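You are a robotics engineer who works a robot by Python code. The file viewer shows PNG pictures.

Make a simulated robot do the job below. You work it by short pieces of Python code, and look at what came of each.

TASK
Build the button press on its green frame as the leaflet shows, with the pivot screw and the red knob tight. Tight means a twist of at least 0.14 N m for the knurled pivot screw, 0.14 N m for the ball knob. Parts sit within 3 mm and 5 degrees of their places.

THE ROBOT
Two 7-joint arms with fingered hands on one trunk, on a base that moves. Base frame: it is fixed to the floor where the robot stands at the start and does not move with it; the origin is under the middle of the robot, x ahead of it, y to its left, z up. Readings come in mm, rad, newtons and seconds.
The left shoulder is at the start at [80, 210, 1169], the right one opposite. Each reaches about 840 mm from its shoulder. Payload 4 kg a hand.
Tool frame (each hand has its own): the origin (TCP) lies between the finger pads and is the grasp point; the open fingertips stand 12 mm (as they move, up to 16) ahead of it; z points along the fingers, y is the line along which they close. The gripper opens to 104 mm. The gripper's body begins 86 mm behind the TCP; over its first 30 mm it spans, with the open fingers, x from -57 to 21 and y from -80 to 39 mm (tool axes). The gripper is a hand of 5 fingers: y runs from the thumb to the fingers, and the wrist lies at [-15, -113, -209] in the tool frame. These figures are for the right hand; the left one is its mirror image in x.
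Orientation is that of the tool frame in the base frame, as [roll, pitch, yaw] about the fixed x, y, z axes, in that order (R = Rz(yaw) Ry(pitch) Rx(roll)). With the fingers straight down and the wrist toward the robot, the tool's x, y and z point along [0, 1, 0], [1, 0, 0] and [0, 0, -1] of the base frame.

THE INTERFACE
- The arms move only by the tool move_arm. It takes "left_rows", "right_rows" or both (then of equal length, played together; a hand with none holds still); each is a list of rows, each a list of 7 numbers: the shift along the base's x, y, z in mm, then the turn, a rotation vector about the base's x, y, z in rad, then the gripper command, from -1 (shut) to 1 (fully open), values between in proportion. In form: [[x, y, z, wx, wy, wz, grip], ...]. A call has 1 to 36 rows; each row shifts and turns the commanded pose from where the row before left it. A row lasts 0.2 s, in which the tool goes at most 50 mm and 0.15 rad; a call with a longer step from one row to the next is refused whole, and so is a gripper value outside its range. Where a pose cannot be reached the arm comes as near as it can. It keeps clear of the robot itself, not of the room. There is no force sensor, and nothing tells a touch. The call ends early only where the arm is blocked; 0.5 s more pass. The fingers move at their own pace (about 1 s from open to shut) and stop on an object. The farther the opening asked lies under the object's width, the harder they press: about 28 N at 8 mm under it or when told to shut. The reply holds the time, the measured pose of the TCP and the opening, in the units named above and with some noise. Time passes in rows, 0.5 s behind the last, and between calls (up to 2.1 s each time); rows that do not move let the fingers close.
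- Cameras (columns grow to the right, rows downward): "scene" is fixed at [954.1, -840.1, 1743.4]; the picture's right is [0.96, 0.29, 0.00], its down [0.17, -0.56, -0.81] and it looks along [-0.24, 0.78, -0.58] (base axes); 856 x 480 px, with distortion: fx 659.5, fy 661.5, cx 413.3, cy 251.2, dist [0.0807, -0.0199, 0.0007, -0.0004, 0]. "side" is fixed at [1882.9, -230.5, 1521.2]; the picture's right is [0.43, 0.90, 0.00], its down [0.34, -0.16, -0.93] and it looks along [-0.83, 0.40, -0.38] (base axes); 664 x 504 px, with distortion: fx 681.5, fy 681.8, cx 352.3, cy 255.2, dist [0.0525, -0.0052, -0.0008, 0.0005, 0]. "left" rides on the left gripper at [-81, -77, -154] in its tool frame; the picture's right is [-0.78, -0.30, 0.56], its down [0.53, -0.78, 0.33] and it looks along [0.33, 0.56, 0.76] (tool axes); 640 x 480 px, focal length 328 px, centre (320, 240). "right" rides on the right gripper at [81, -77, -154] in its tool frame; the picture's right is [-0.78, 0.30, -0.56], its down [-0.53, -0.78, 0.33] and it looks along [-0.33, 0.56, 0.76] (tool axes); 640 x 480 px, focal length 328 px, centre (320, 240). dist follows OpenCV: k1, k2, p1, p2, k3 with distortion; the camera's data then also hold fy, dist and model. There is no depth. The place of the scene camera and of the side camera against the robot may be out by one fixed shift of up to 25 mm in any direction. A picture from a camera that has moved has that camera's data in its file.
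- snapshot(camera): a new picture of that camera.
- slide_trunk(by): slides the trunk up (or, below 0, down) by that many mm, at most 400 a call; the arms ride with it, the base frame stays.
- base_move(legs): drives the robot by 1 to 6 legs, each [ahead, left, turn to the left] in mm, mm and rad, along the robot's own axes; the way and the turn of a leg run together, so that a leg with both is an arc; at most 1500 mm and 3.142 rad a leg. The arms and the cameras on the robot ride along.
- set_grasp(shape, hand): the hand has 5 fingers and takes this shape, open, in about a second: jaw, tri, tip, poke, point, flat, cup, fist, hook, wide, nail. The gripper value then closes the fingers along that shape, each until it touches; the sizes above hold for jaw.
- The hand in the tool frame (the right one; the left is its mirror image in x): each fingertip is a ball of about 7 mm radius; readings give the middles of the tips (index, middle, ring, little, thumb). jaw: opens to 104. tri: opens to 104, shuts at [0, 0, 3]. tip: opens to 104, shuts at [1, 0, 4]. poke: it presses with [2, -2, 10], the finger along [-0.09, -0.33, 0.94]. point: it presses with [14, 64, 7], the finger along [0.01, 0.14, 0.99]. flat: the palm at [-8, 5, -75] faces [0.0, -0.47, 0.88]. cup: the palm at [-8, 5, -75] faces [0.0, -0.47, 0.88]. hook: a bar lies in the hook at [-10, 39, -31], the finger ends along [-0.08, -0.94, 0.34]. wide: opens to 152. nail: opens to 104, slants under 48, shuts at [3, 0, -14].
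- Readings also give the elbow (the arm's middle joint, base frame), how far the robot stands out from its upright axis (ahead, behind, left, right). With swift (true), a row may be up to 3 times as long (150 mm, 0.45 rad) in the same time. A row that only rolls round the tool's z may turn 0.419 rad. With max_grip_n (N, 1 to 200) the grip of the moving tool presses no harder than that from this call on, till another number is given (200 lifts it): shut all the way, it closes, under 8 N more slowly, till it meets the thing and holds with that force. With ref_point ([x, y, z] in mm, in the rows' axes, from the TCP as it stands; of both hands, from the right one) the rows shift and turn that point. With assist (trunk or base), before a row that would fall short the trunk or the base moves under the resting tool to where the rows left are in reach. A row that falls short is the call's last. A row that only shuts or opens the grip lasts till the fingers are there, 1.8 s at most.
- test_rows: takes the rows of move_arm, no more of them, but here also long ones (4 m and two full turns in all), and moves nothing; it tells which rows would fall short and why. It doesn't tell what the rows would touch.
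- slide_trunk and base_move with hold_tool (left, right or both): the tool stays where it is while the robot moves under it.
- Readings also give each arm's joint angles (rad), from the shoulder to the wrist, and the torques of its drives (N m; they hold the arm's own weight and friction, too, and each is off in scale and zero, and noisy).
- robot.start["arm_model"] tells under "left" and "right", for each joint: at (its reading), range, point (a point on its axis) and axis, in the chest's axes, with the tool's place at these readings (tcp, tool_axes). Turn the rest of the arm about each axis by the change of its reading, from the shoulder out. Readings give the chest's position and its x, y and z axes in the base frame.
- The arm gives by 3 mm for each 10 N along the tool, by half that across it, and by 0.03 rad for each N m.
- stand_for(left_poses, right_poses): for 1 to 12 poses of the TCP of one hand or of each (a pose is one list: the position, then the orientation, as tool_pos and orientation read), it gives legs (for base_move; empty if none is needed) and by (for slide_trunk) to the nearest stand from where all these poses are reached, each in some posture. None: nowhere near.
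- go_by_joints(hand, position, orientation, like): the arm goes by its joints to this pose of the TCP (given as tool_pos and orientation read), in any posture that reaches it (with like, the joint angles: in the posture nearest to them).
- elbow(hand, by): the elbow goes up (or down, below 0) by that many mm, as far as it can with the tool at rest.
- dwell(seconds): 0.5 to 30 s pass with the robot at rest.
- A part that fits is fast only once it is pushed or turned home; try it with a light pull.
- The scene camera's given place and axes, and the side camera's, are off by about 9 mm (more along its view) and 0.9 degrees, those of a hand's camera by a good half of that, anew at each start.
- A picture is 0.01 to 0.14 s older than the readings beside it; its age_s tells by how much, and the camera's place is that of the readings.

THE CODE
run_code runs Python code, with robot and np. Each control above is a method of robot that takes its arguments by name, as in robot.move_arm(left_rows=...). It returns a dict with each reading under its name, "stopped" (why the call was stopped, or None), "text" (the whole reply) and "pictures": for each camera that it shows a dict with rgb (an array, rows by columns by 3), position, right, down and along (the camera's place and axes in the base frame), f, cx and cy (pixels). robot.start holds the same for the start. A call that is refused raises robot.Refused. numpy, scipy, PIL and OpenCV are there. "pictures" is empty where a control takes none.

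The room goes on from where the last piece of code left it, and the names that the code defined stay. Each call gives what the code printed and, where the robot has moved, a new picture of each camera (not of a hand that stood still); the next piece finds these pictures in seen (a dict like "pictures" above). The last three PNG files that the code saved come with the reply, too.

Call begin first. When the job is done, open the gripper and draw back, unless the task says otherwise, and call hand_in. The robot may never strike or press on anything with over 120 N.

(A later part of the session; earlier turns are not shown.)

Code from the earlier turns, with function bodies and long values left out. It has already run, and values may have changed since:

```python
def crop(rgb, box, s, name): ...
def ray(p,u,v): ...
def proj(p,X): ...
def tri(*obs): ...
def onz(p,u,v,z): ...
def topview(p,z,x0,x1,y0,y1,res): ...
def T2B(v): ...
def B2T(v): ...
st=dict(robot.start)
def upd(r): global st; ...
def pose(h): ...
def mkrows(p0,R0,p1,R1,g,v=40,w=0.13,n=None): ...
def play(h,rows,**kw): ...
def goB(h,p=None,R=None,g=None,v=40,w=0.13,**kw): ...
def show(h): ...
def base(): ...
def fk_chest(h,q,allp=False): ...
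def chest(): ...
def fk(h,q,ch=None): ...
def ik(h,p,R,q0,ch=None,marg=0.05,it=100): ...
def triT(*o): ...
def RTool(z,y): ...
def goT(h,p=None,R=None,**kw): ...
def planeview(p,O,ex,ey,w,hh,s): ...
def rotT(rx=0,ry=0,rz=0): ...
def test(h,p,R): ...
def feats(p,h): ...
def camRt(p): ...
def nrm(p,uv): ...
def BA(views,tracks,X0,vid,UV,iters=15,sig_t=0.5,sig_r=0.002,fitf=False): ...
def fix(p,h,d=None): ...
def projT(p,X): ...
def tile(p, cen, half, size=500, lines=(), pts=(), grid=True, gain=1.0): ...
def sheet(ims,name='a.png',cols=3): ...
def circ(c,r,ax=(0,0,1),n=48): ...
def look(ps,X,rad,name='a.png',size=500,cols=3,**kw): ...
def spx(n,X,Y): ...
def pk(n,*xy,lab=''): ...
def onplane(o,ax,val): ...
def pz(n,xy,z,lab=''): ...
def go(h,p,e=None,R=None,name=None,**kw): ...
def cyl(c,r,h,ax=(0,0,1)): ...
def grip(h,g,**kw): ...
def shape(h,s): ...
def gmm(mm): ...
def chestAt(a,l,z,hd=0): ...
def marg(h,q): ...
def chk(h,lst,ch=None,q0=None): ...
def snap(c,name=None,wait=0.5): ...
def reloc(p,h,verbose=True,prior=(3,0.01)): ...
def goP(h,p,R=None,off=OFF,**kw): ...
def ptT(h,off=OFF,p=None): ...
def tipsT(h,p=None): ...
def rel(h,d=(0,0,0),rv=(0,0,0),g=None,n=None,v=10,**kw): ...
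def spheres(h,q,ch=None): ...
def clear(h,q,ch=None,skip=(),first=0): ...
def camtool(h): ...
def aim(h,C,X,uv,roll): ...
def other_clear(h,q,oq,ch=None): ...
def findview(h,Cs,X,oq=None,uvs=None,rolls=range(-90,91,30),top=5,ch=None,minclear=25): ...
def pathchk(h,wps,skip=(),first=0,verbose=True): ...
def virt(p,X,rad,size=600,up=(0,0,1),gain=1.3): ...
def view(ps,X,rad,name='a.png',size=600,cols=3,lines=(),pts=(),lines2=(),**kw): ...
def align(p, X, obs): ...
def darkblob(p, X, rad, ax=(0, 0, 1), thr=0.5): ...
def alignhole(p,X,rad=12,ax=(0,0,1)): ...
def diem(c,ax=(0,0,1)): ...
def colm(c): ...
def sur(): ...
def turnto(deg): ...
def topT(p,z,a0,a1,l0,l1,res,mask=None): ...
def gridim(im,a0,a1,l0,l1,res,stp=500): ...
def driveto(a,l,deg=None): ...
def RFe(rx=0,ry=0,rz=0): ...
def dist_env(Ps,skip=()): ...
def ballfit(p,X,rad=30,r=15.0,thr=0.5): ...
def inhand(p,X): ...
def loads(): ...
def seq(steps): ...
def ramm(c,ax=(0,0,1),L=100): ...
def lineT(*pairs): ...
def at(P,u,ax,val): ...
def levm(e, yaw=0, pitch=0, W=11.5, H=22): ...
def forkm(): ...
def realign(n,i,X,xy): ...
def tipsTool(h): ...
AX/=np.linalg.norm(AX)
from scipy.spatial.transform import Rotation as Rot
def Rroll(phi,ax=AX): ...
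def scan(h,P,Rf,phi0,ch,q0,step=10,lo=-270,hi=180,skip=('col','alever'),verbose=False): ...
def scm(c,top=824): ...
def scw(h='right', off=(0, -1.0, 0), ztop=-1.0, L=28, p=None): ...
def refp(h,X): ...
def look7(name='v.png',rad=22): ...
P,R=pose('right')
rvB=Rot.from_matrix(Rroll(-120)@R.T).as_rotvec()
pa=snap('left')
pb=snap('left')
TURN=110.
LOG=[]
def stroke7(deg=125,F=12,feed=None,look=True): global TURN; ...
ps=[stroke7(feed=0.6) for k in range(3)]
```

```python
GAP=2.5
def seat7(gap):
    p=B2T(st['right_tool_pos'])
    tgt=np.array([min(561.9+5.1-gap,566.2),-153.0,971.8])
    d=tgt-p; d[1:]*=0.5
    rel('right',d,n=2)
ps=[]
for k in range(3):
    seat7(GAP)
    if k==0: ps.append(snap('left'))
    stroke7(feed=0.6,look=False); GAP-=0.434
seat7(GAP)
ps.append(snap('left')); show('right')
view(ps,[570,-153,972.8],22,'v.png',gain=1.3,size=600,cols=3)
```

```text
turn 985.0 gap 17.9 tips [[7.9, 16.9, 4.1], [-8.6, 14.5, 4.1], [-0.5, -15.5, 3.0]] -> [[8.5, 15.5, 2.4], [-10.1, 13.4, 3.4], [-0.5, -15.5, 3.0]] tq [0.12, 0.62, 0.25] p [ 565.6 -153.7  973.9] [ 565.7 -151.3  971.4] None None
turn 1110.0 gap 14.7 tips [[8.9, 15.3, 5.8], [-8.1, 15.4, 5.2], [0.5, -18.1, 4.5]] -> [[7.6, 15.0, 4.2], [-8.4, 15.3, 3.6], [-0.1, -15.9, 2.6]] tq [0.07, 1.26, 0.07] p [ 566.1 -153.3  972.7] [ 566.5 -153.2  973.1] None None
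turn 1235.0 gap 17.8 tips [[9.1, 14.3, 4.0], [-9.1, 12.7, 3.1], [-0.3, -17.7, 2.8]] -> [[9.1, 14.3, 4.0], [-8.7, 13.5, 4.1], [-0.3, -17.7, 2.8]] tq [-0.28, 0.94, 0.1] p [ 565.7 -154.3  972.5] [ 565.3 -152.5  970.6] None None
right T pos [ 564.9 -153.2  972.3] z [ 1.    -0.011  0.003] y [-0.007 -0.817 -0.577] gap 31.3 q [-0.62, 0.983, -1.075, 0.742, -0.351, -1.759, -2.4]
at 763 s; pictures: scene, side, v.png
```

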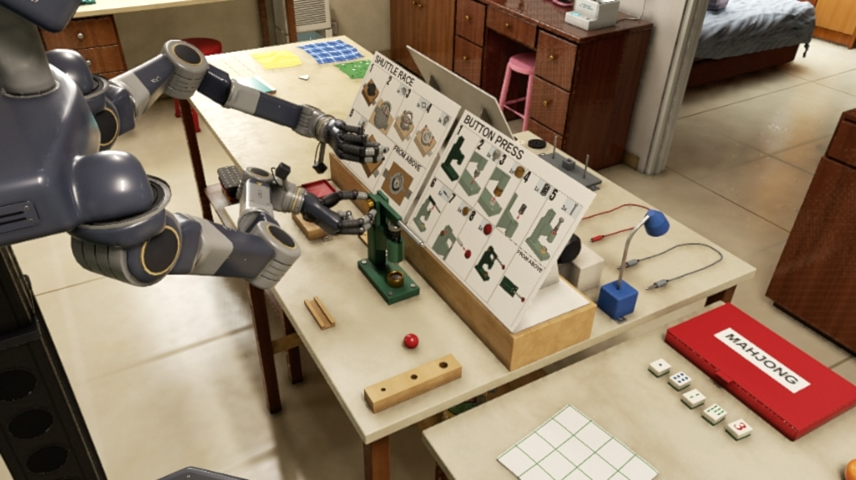

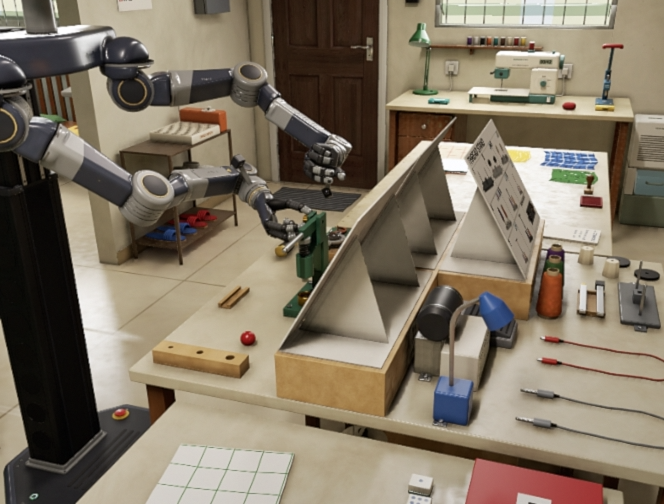

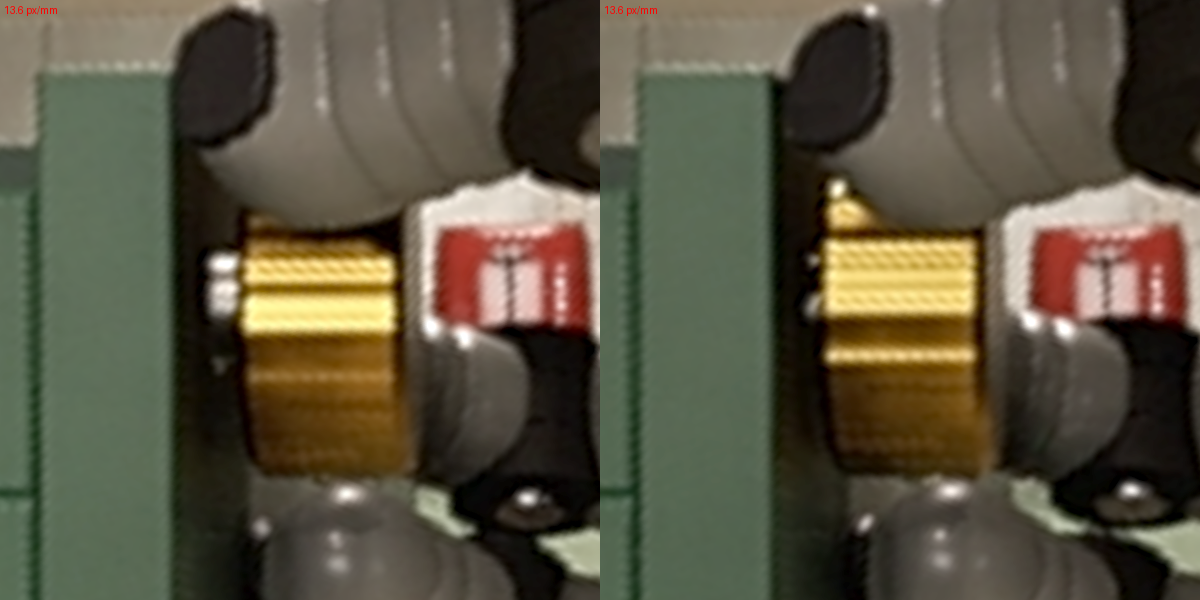

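```python
def seat7(gap=None,a=566.4):
    p=B2T(st['right_tool_pos'])
    tgt=np.array([a,-153.0,971.8])
    d=tgt-p; d[1:]*=0.5
    rel('right',d,n=2)
ps=[]
for k in range(3):
    seat7()
    ps.append(stroke7(feed=0.4))
show('right')
view(ps,[573,-153,972.8],19,'v.png',gain=1.3,size=520,cols=3)
```

```text
turn 1360.0 gap 19.3 tips [[9.0, 17.5, 4.4], [-8.9, 16.0, 3.7], [0.0, -19.5, 2.7]] -> [[9.1, 14.1, 4.6], [-9.1, 13.1, 4.1], [0.0, -17.2, 3.3]] tq [-0.43, 1.04, -0.08] p [ 565.5 -154.9  972.7] [ 565.8 -155.   973. ] None None
turn 1485.0 gap 18.0 tips [[9.5, 15.9, 4.5], [-8.8, 15.0, 4.1], [-0.3, -18.3, 2.8]] -> [[8.8, 14.4, 4.2], [-8.9, 12.6, 4.1], [-4.6, -15.3, 2.2]] tq [-0.04, 0.66, 0.22] p [ 566.4 -152.8  973.5] [ 565.7 -153.4  971.9] None None
turn 1610.0 gap 16.2 tips [[9.1, 18.2, 4.5], [-9.8, 16.7, 4.2], [0.7, -19.9, 4.0]] -> [[10.1, 11.9, 2.6], [-8.5, 7.0, 1.5], [-9.9, -4.1, 0.3]] tq [-0.21, -0.99, 0.39] p [ 566.4 -147.7  974.3] [ 567.4 -152.2  974.3] None None
right T pos [ 567.  -151.6  974.3] z [ 1.    -0.016  0.003] y [-0.012 -0.815 -0.579] gap 32.1 q [-0.62, 1.004, -1.098, 0.726, -0.316, -1.758, -2.391]
at 796 s; pictures: scene, side, v.png
```

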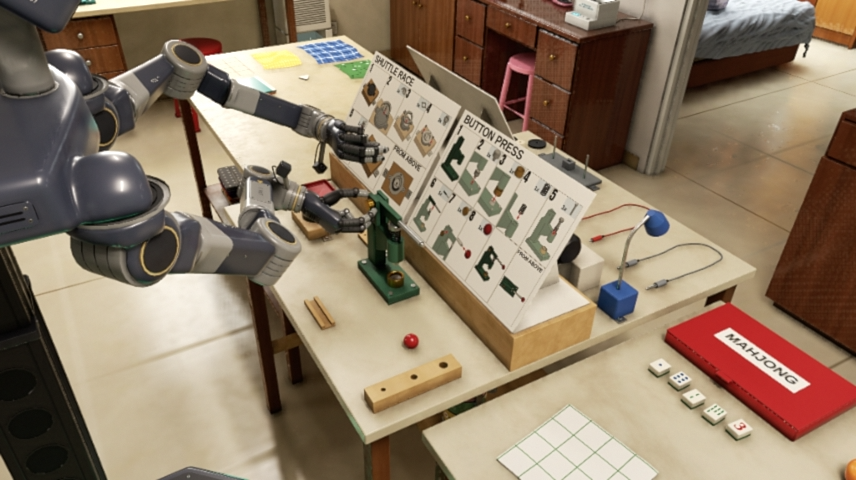

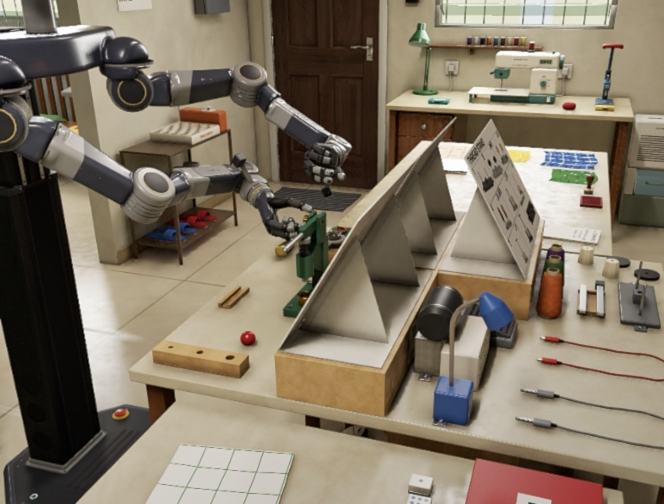

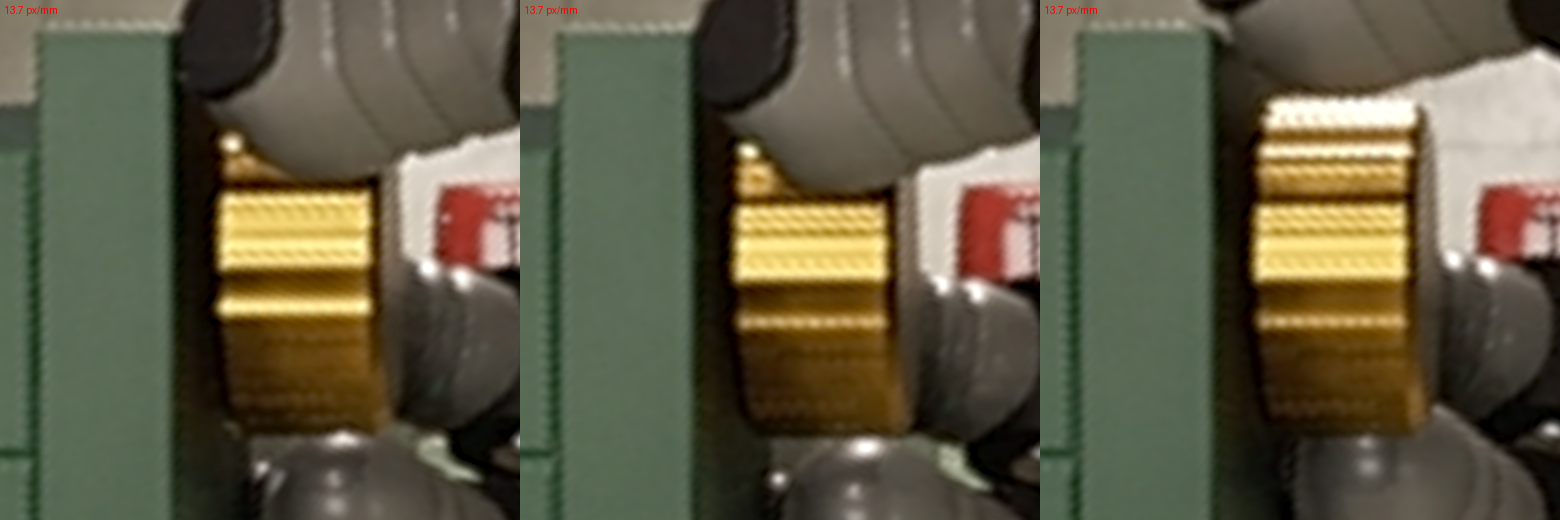

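```python
rel('right',-AX*16,v=4)
rel('left',(21,0,0),v=7)
p=snap('left'); show('left')
print(B2T(p['position']))
view([p],[575,-153,972.8],22,'v.png',gain=1.6,size=900)
```

```text
left T pos [ 646.8 -110.6 1068.5] z [ 0.738 -0.675 -0.016] y [-0.663 -0.728  0.173] gap 14.8 q [0.62, 1.477, -2.182, 0.726, -2.539, -1.414, 2.798]
[573.37335969  38.09675971 971.25893933]
at 799 s; pictures: scene, right, left, side, v.png
```

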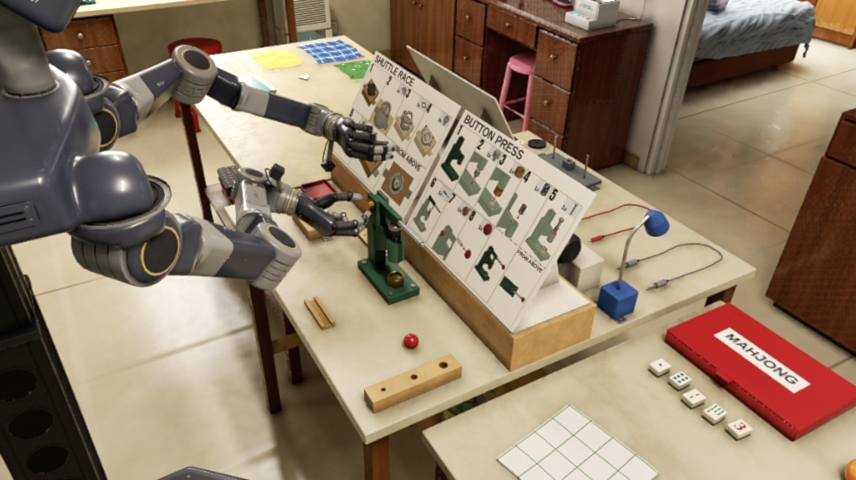

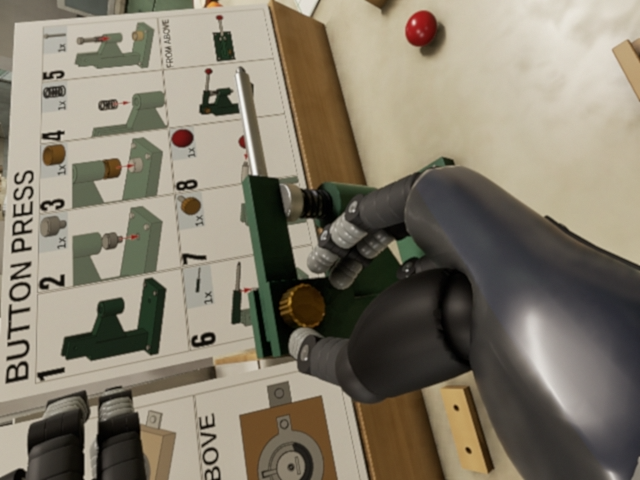

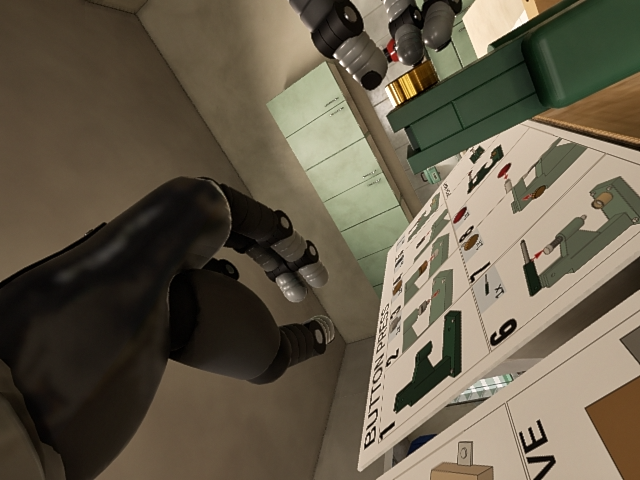

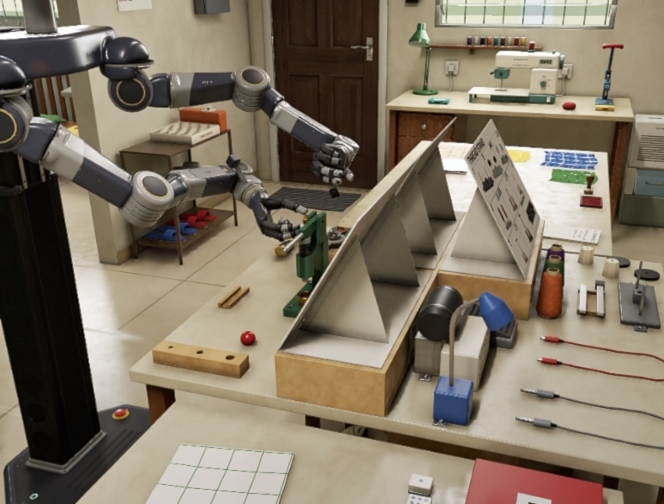

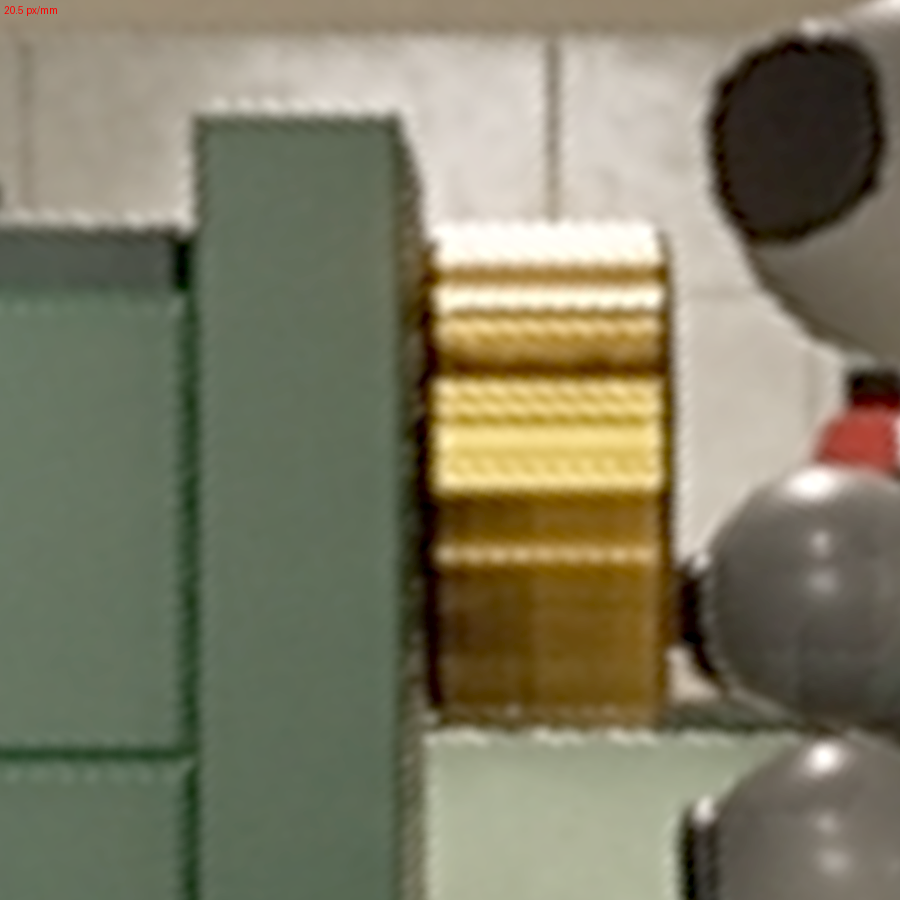

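```python
rel('left',(6,0,0),v=3)
p=snap('left'); show('left')
print(B2T(p['position']))
view([p],[575,-153,972.8],18,'v.png',gain=1.6,size=900)
```

```text
left T pos [ 652.2 -111.3 1069.5] z [ 0.738 -0.675 -0.016] y [-0.663 -0.728  0.173] gap 14.8 q [0.599, 1.468, -2.18, 0.682, -2.538, -1.428, 2.813]
[577.88783124  37.68518398 972.45683715]
at 800 s; pictures: scene, left, side, v.png
```

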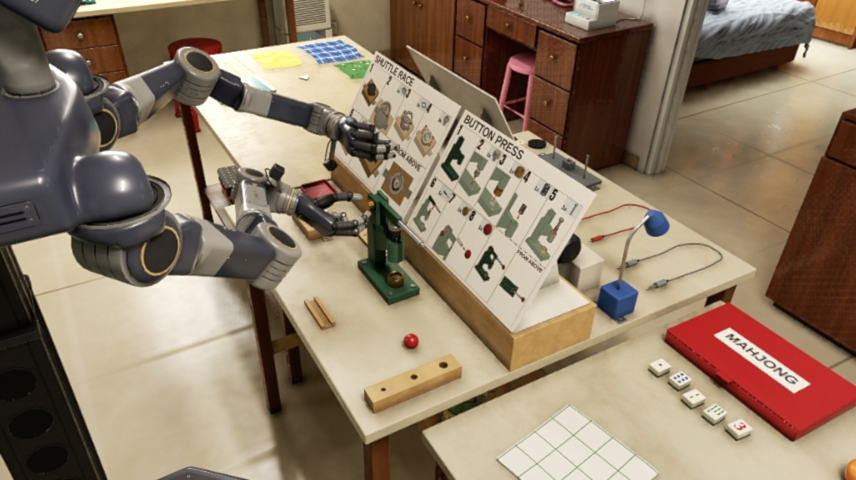

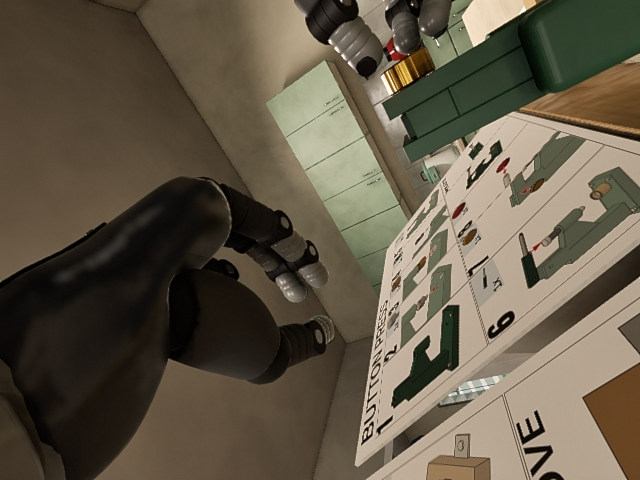

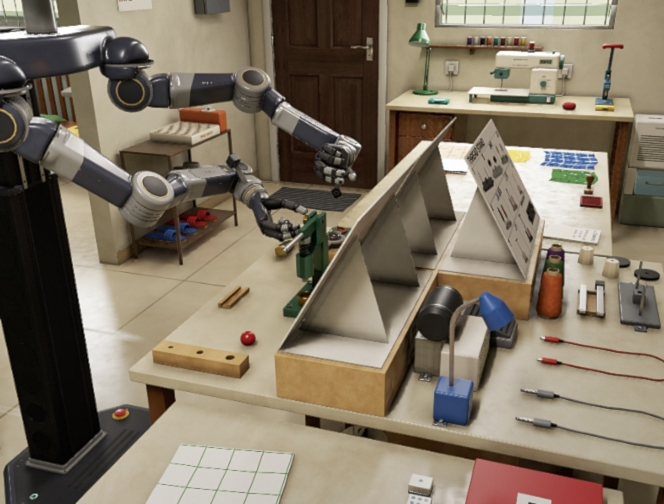

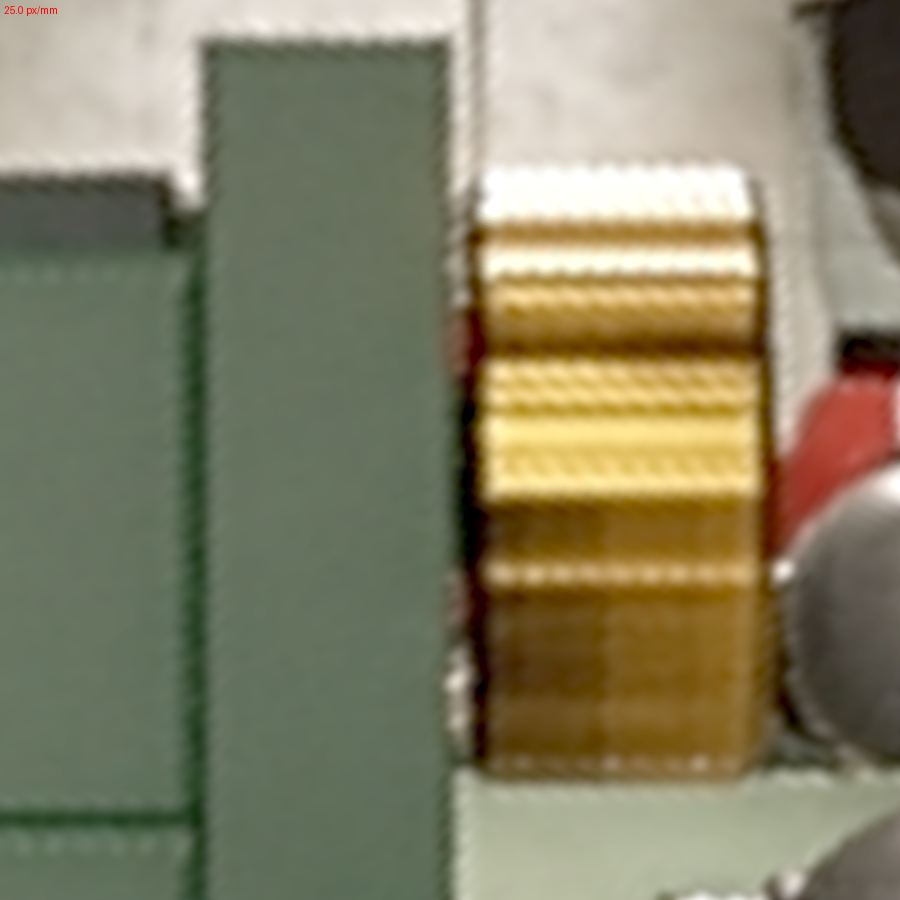

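```python
rel('left',(-8,0,0),v=4)
rel('right',(0,0,0),rv=AX*np.radians(40),n=6)
p=B2T(st['right_tool_pos'])
rel('right',np.array([560,-153.0,971.8])-p,v=3)
seat7(a=566.6)
k0=snap('left'); show('right')
grip('right',-1,max_grip_n=10)
grip('right',-1,max_grip_n=26)
k1=snap('left'); show('right'); print(st['right_fingertips'],st['right_joint torques'])
view([k0,k1],[572,-153,972.8],28,'v.png',gain=1.4,size=700,cols=2)
```

```text
right T pos [ 565.  -153.4  972.1] z [ 1.    -0.015  0.001] y [-0.003 -0.257 -0.966] gap 30.1 q [-0.421, 0.855, -0.949, 1.148, -0.279, -1.567, -2.056]
right T pos [ 564.1 -152.   973.6] z [ 1.    -0.014  0.002] y [-0.002 -0.259 -0.966] gap 14.0 q [-0.421, 0.857, -0.948, 1.148, -0.279, -1.569, -2.058]
[[8.9, 13.7, 2.9], [-10.5, 12.8, 2.9], [-25.3, -6.1, -64.5], [-36.7, -6.4, -69.9], [0.5, -15.3, 3.5]] [0.57, 15.63, 3.32, 2.16, -0.33, -0.11, 0.02]
at 807 s; pictures: scene, right, left, side, v.png
```

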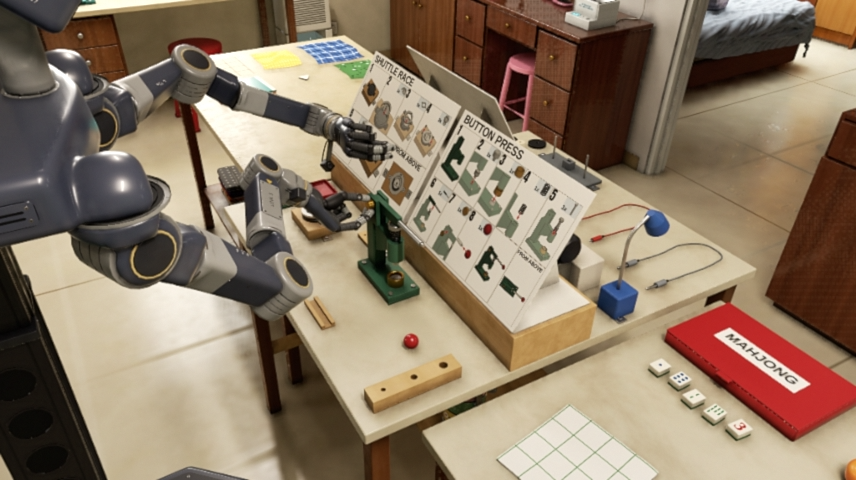

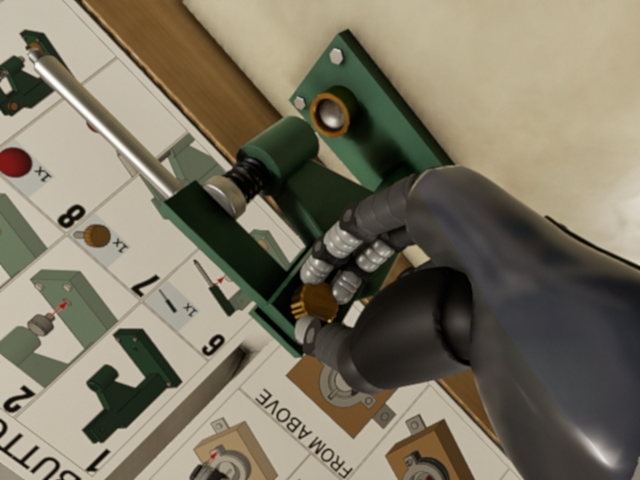

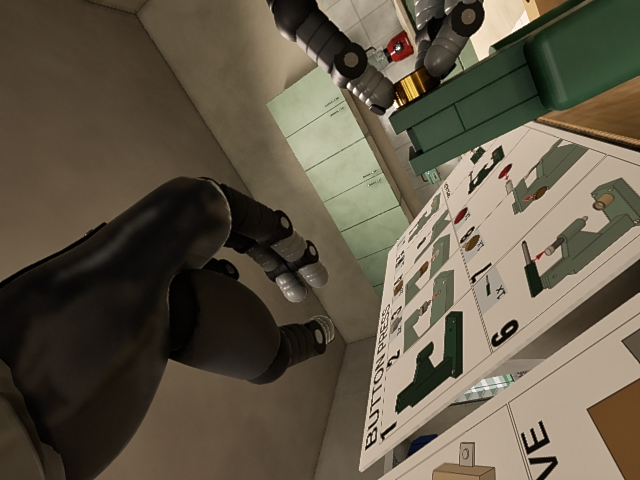

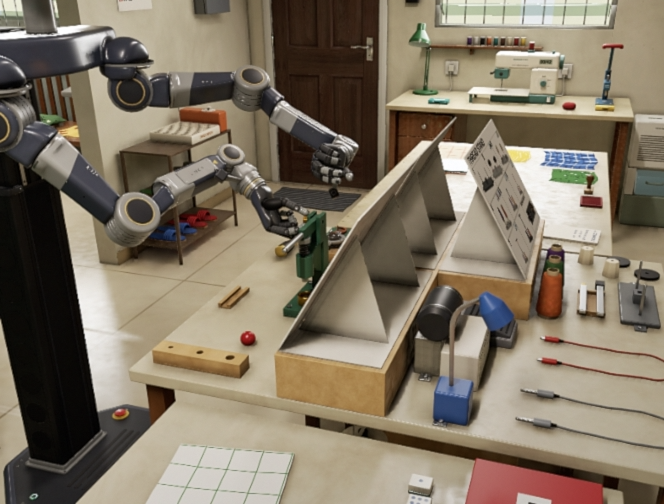

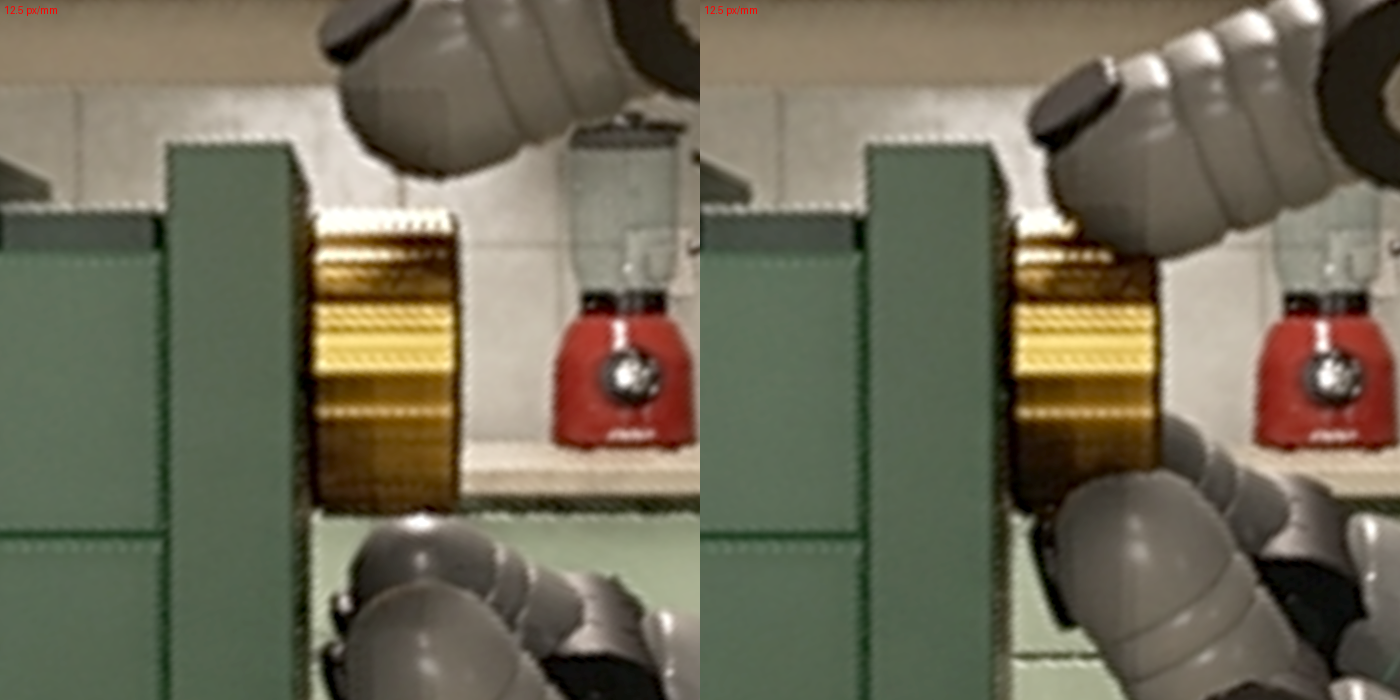

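```python
grip('right',gmm(29))
rel('right',AX*3.3,n=3)
k0=snap('left'); show('right')
grip('right',-1,max_grip_n=10)
grip('right',-1,max_grip_n=26)
k1=snap('left'); show('right'); print(st['right_fingertips'],st['right_joint torques'])
ks=[k0,k1]
for i in range(4):
    rel('right',(0,0,0),rv=AX*np.radians(8),n=2)
    ks.append(snap('left')); print(B2T(st['right_tool_pos']).round(1),np.array(st['right_fingertips'])[[0,1,4]].tolist(),st['right_joint torques'])
view(ks,[572,-153,972.8],24,'v.png',gain=1.4,size=520,cols=3)
```

```text
right T pos [ 567.6 -152.9  972.5] z [ 1.    -0.01  -0.003] y [-0.006 -0.256 -0.967] gap 28.4 q [-0.421, 0.86, -0.946, 1.14, -0.274, -1.56, -2.058]
right T pos [ 565.8 -149.1  970. ] z [ 1.    -0.006 -0.007] y [-0.008 -0.256 -0.967] gap 8.8 q [-0.424, 0.862, -0.944, 1.14, -0.267, -1.559, -2.061]
[[10.2, 13.9, 4.5], [-10.7, 5.9, 2.7], [-25.5, -6.0, -64.3], [-35.6, -5.9, -70.1], [4.8, -16.1, 3.1]] [5.12, 18.21, 5.53, 1.86, -1.61, -1.02, 0.1]
[ 564.9 -149.3  970.3] [[7.4, 14.3, 5.0], [-10.7, 8.0, 2.6], [-0.7, -15.3, 2.5]] [5.15, 19.58, 5.46, 2.5, -2.21, -1.18, 0.17]
[ 566.2 -151.   969.5] [[8.7, 11.6, 4.2], [-11.2, 6.7, 3.8], [-8.3, -13.9, 1.9]] [3.62, 20.16, 5.78, 2.8, -1.9, -0.43, 0.12]
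[ 564.9 -145.2  971.6] [[9.2, 15.1, 6.6], [-9.3, -0.5, -0.8], [-0.2, -14.7, 2.3]] [6.69, 15.73, 7.07, 1.27, -1.55, -1.81, 0.54]
[ 562.9 -146.6  973.8] [[9.9, 15.5, 6.5], [-8.6, 1.2, 2.0], [-0.4, -14.9, 2.2]] [7.18, 14.71, 7.78, 1.08, -1.63, -1.45, 0.54]
at 818 s; pictures: scene, right, side, v.png
```

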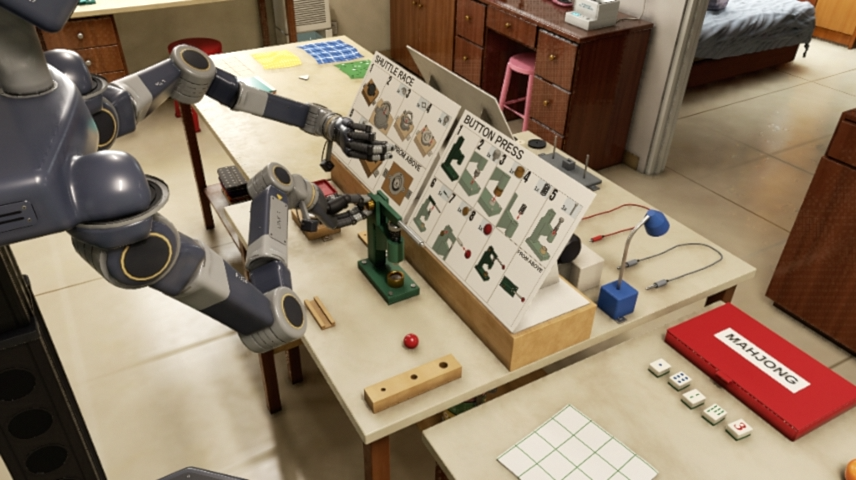

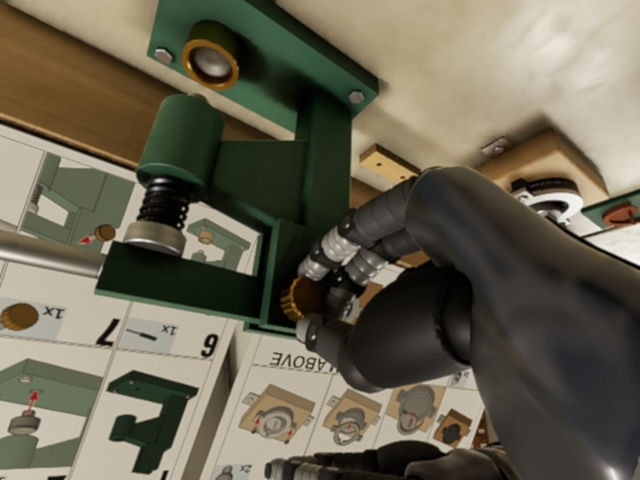

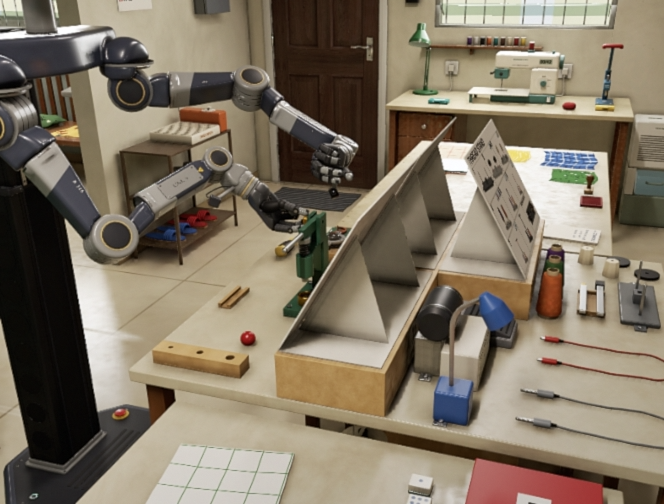

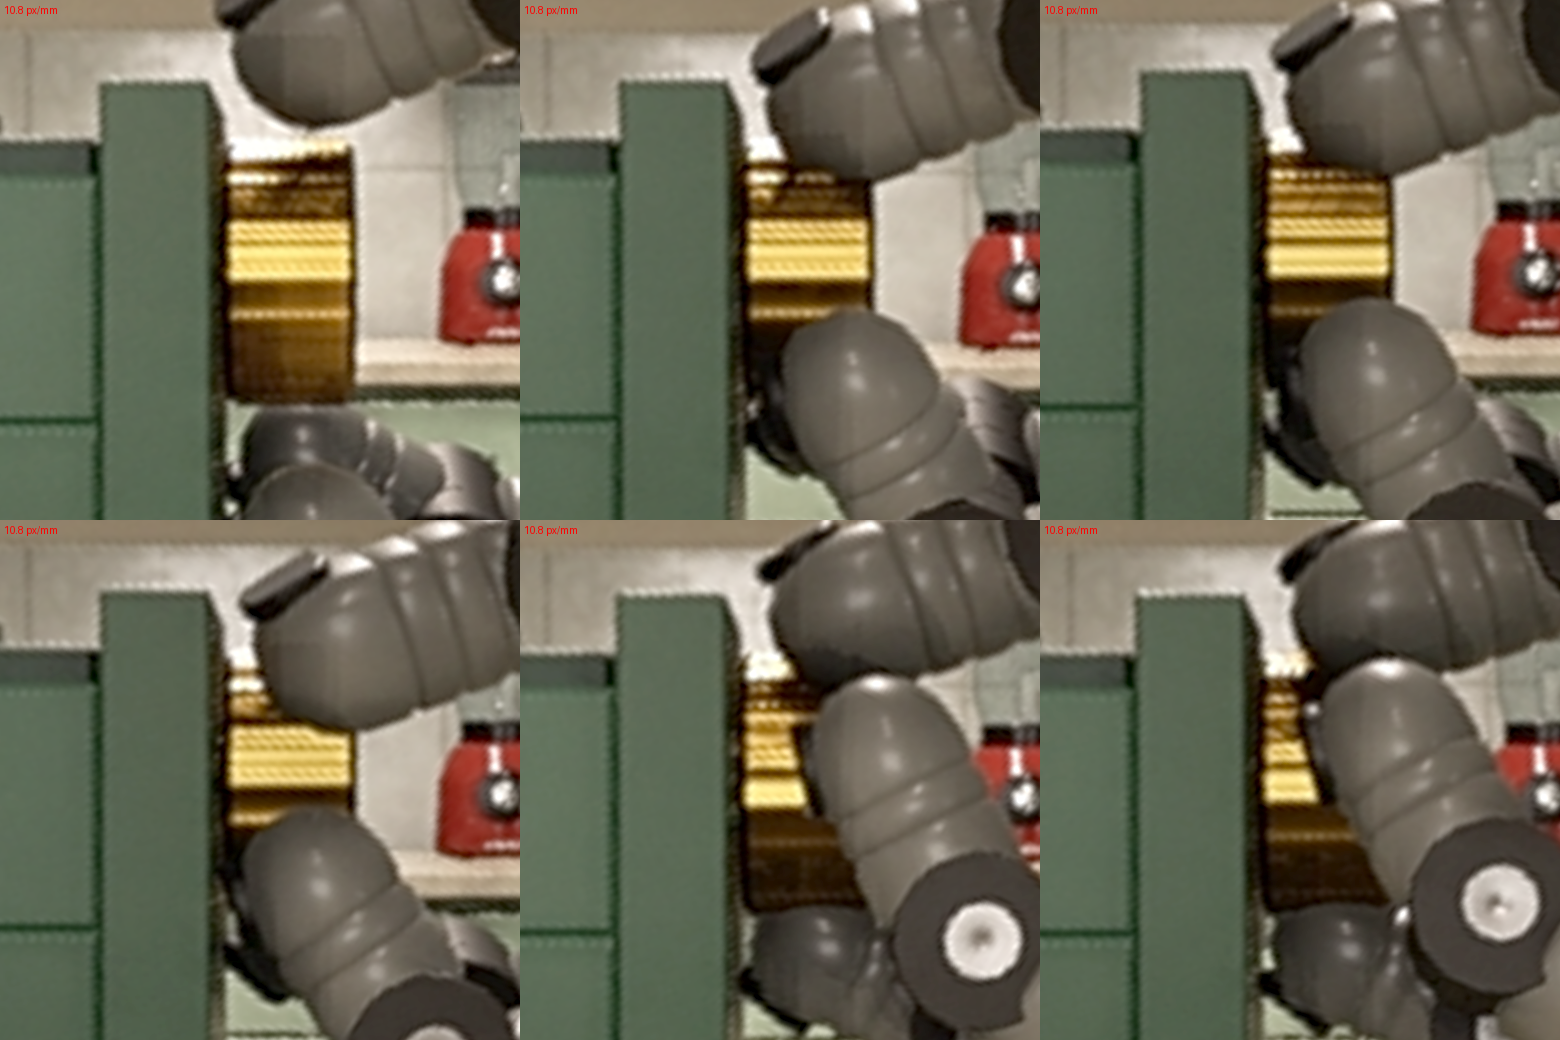

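```python
grip('right',-1,max_grip_n=6)
grip('right',gmm(20));grip('right',gmm(33))
rel('right',-AX*3,n=2)
rel('right',(0,0,0),rv=-AX*np.radians(17),n=3)
k6=snap('left'); r6=snap('right',wait=0); show('right'); print(st['right_fingertips'],st['right_joint torques'])
view([k0,k6],[572,-153,972.8],15,'v.png',gain=1.4,size=700,cols=2)
view([r6],[566,-153,972.8],35,'v2.png',gain=1.6,size=700)
```

```text
right T pos [ 565.8 -154.4  971.1] z [ 1.    -0.012  0.001] y [ 0.001  0.003 -1.   ] gap 32.8 q [-0.342, 0.78, -0.902, 1.279, -0.267, -1.438, -1.941]
[[7.7, 24.4, 3.8], [-8.9, 23.2, 3.9], [-24.9, -7.4, -55.0], [-36.3, -7.7, -61.9], [-0.7, -25.0, 3.8]] [0.26, 16.3, 3.46, 3.31, -0.71, 0.35, -0.04]
at 824 s; pictures: scene, right, side, v.png, v2.png
```

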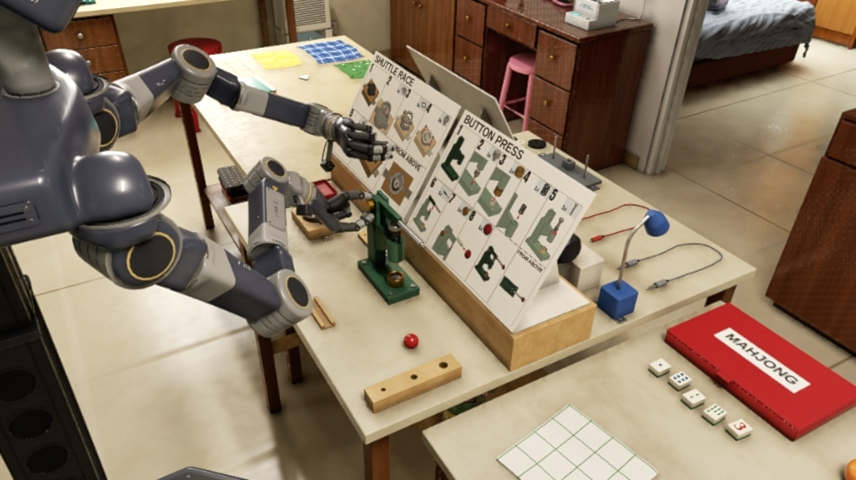

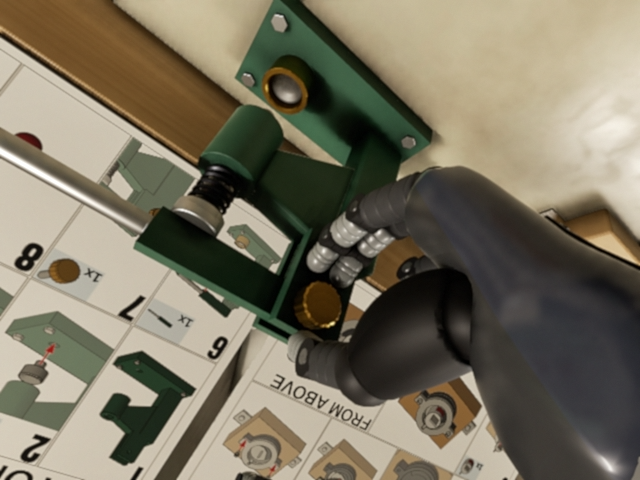

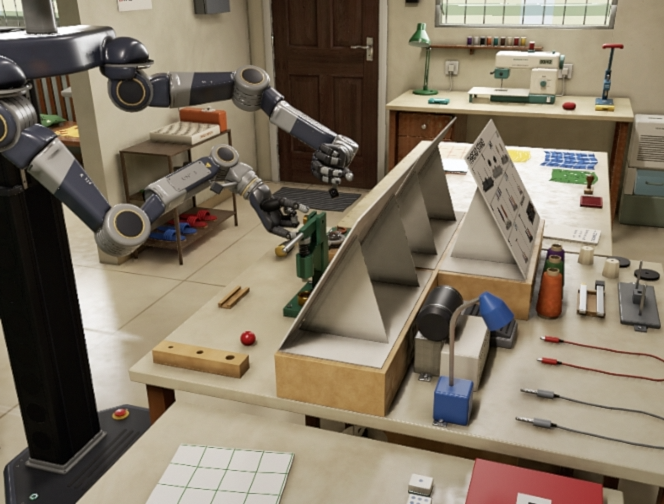

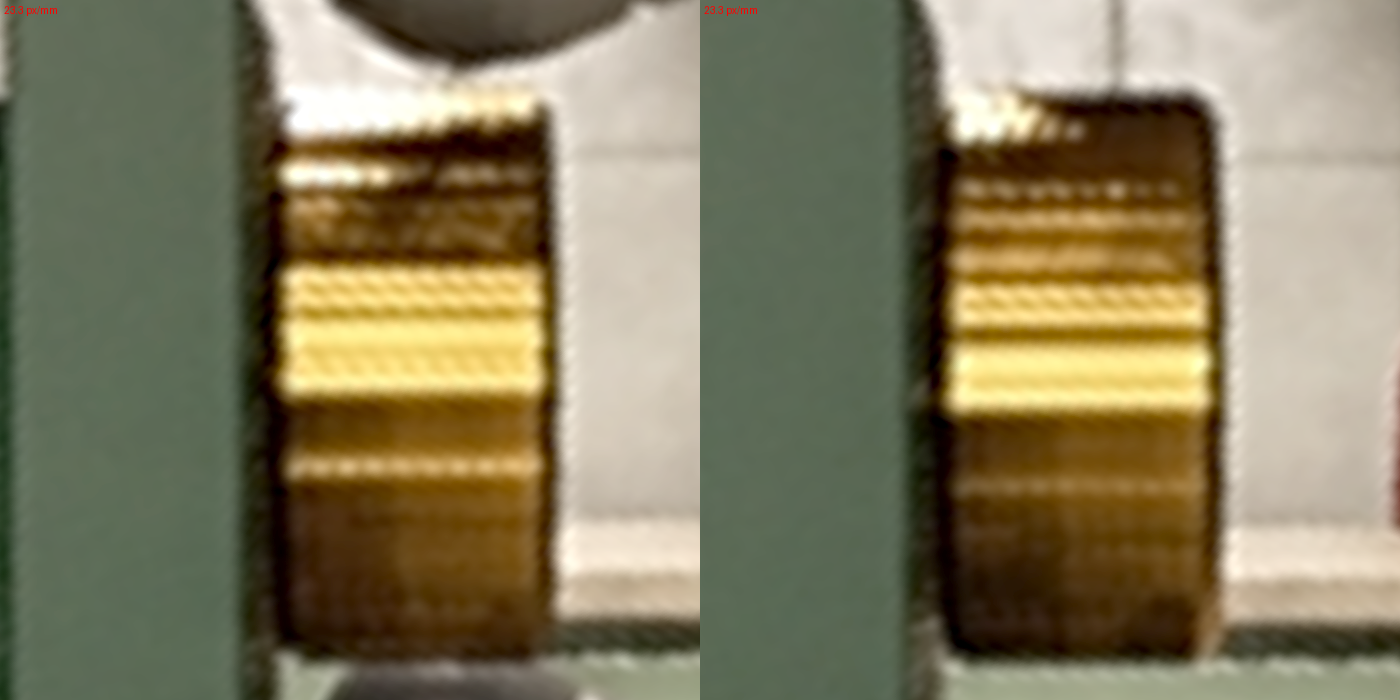

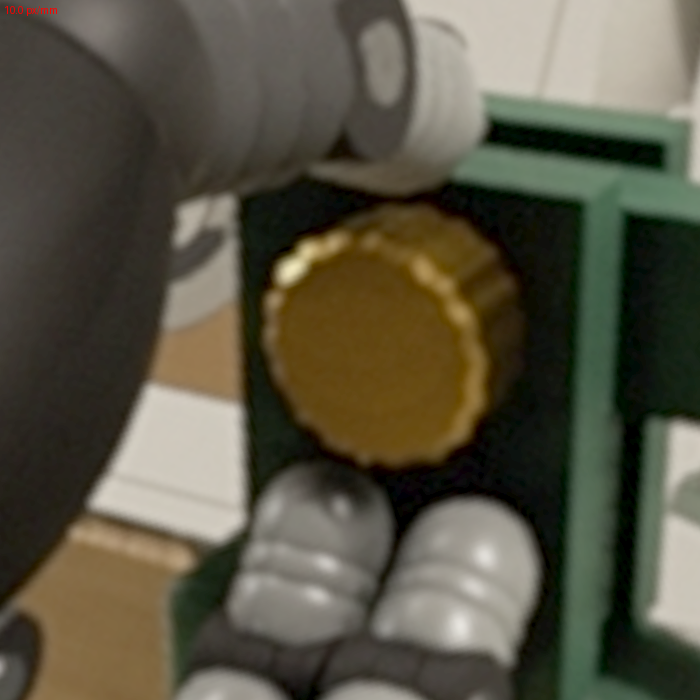

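```python
def tips3(h='right'): return np.array(st[h+'_fingertips'])[[0,1,4]]
def ccentre(t):
    A=np.c_[2*t[:,:2],np.ones(3)]; b=(t[:,:2]**2).sum(1)
    s=np.linalg.solve(A,b); return s[:2], np.sqrt(s[2]+s[0]**2+s[1]**2)
def tqavg(h='right',n=6):
    T=[]
    for i in range(n):
        upd(robot.dwell(seconds=0.5)); T.append(st[h+'_joint torques'])
    return np.array(T)
rel('right',(1.8,1.3,0.8),n=2)
grip('right',-1,max_grip_n=4)
print(tips3().tolist(), ccentre(tips3())); show('right')
T=tqavg(); print(T)
print(tips3().tolist(), ccentre(tips3()))
k=snap('left'); r=snap('right',wait=0)
view([k,r],[570,-153,972.8],30,'v.png',gain=1.4,size=600,cols=2)
```

```text
[[10.2, 15.8, 4.0], [-9.1, 15.5, 3.3], [-0.4, -18.1, 3.2]] (array([0.79116942, 0.13476708]), np.float64(18.27363169058055))
right T pos [ 565.4 -153.2  972.8] z [ 1.    -0.012 -0.001] y [-0.001  0.003 -1.   ] gap 16.0 q [-0.349, 0.785, -0.901, 1.271, -0.264, -1.438, -1.939]
[[ 0.99 18.11  4.24  3.09 -1.11  0.48 -0.14]
 [ 1.19 18.36  4.1   3.25 -1.1   0.42 -0.07]
 [ 0.95 18.35  4.17  3.09 -1.09  0.5  -0.15]
 [ 1.48 17.97  3.9   2.67 -1.07  0.45 -0.13]
 [ 0.95 18.18  4.16  3.22 -1.09  0.43 -0.09]
 [ 0.93 18.17  4.05  3.34 -1.11  0.46 -0.15]]
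[[10.2, 15.8, 4.0], [-9.1, 15.5, 3.3], [-0.4, -18.1, 3.2]] (array([0.79116942, 0.13476708]), np.float64(18.27363169058055))
at 830 s; pictures: scene, right, side, v.png
```

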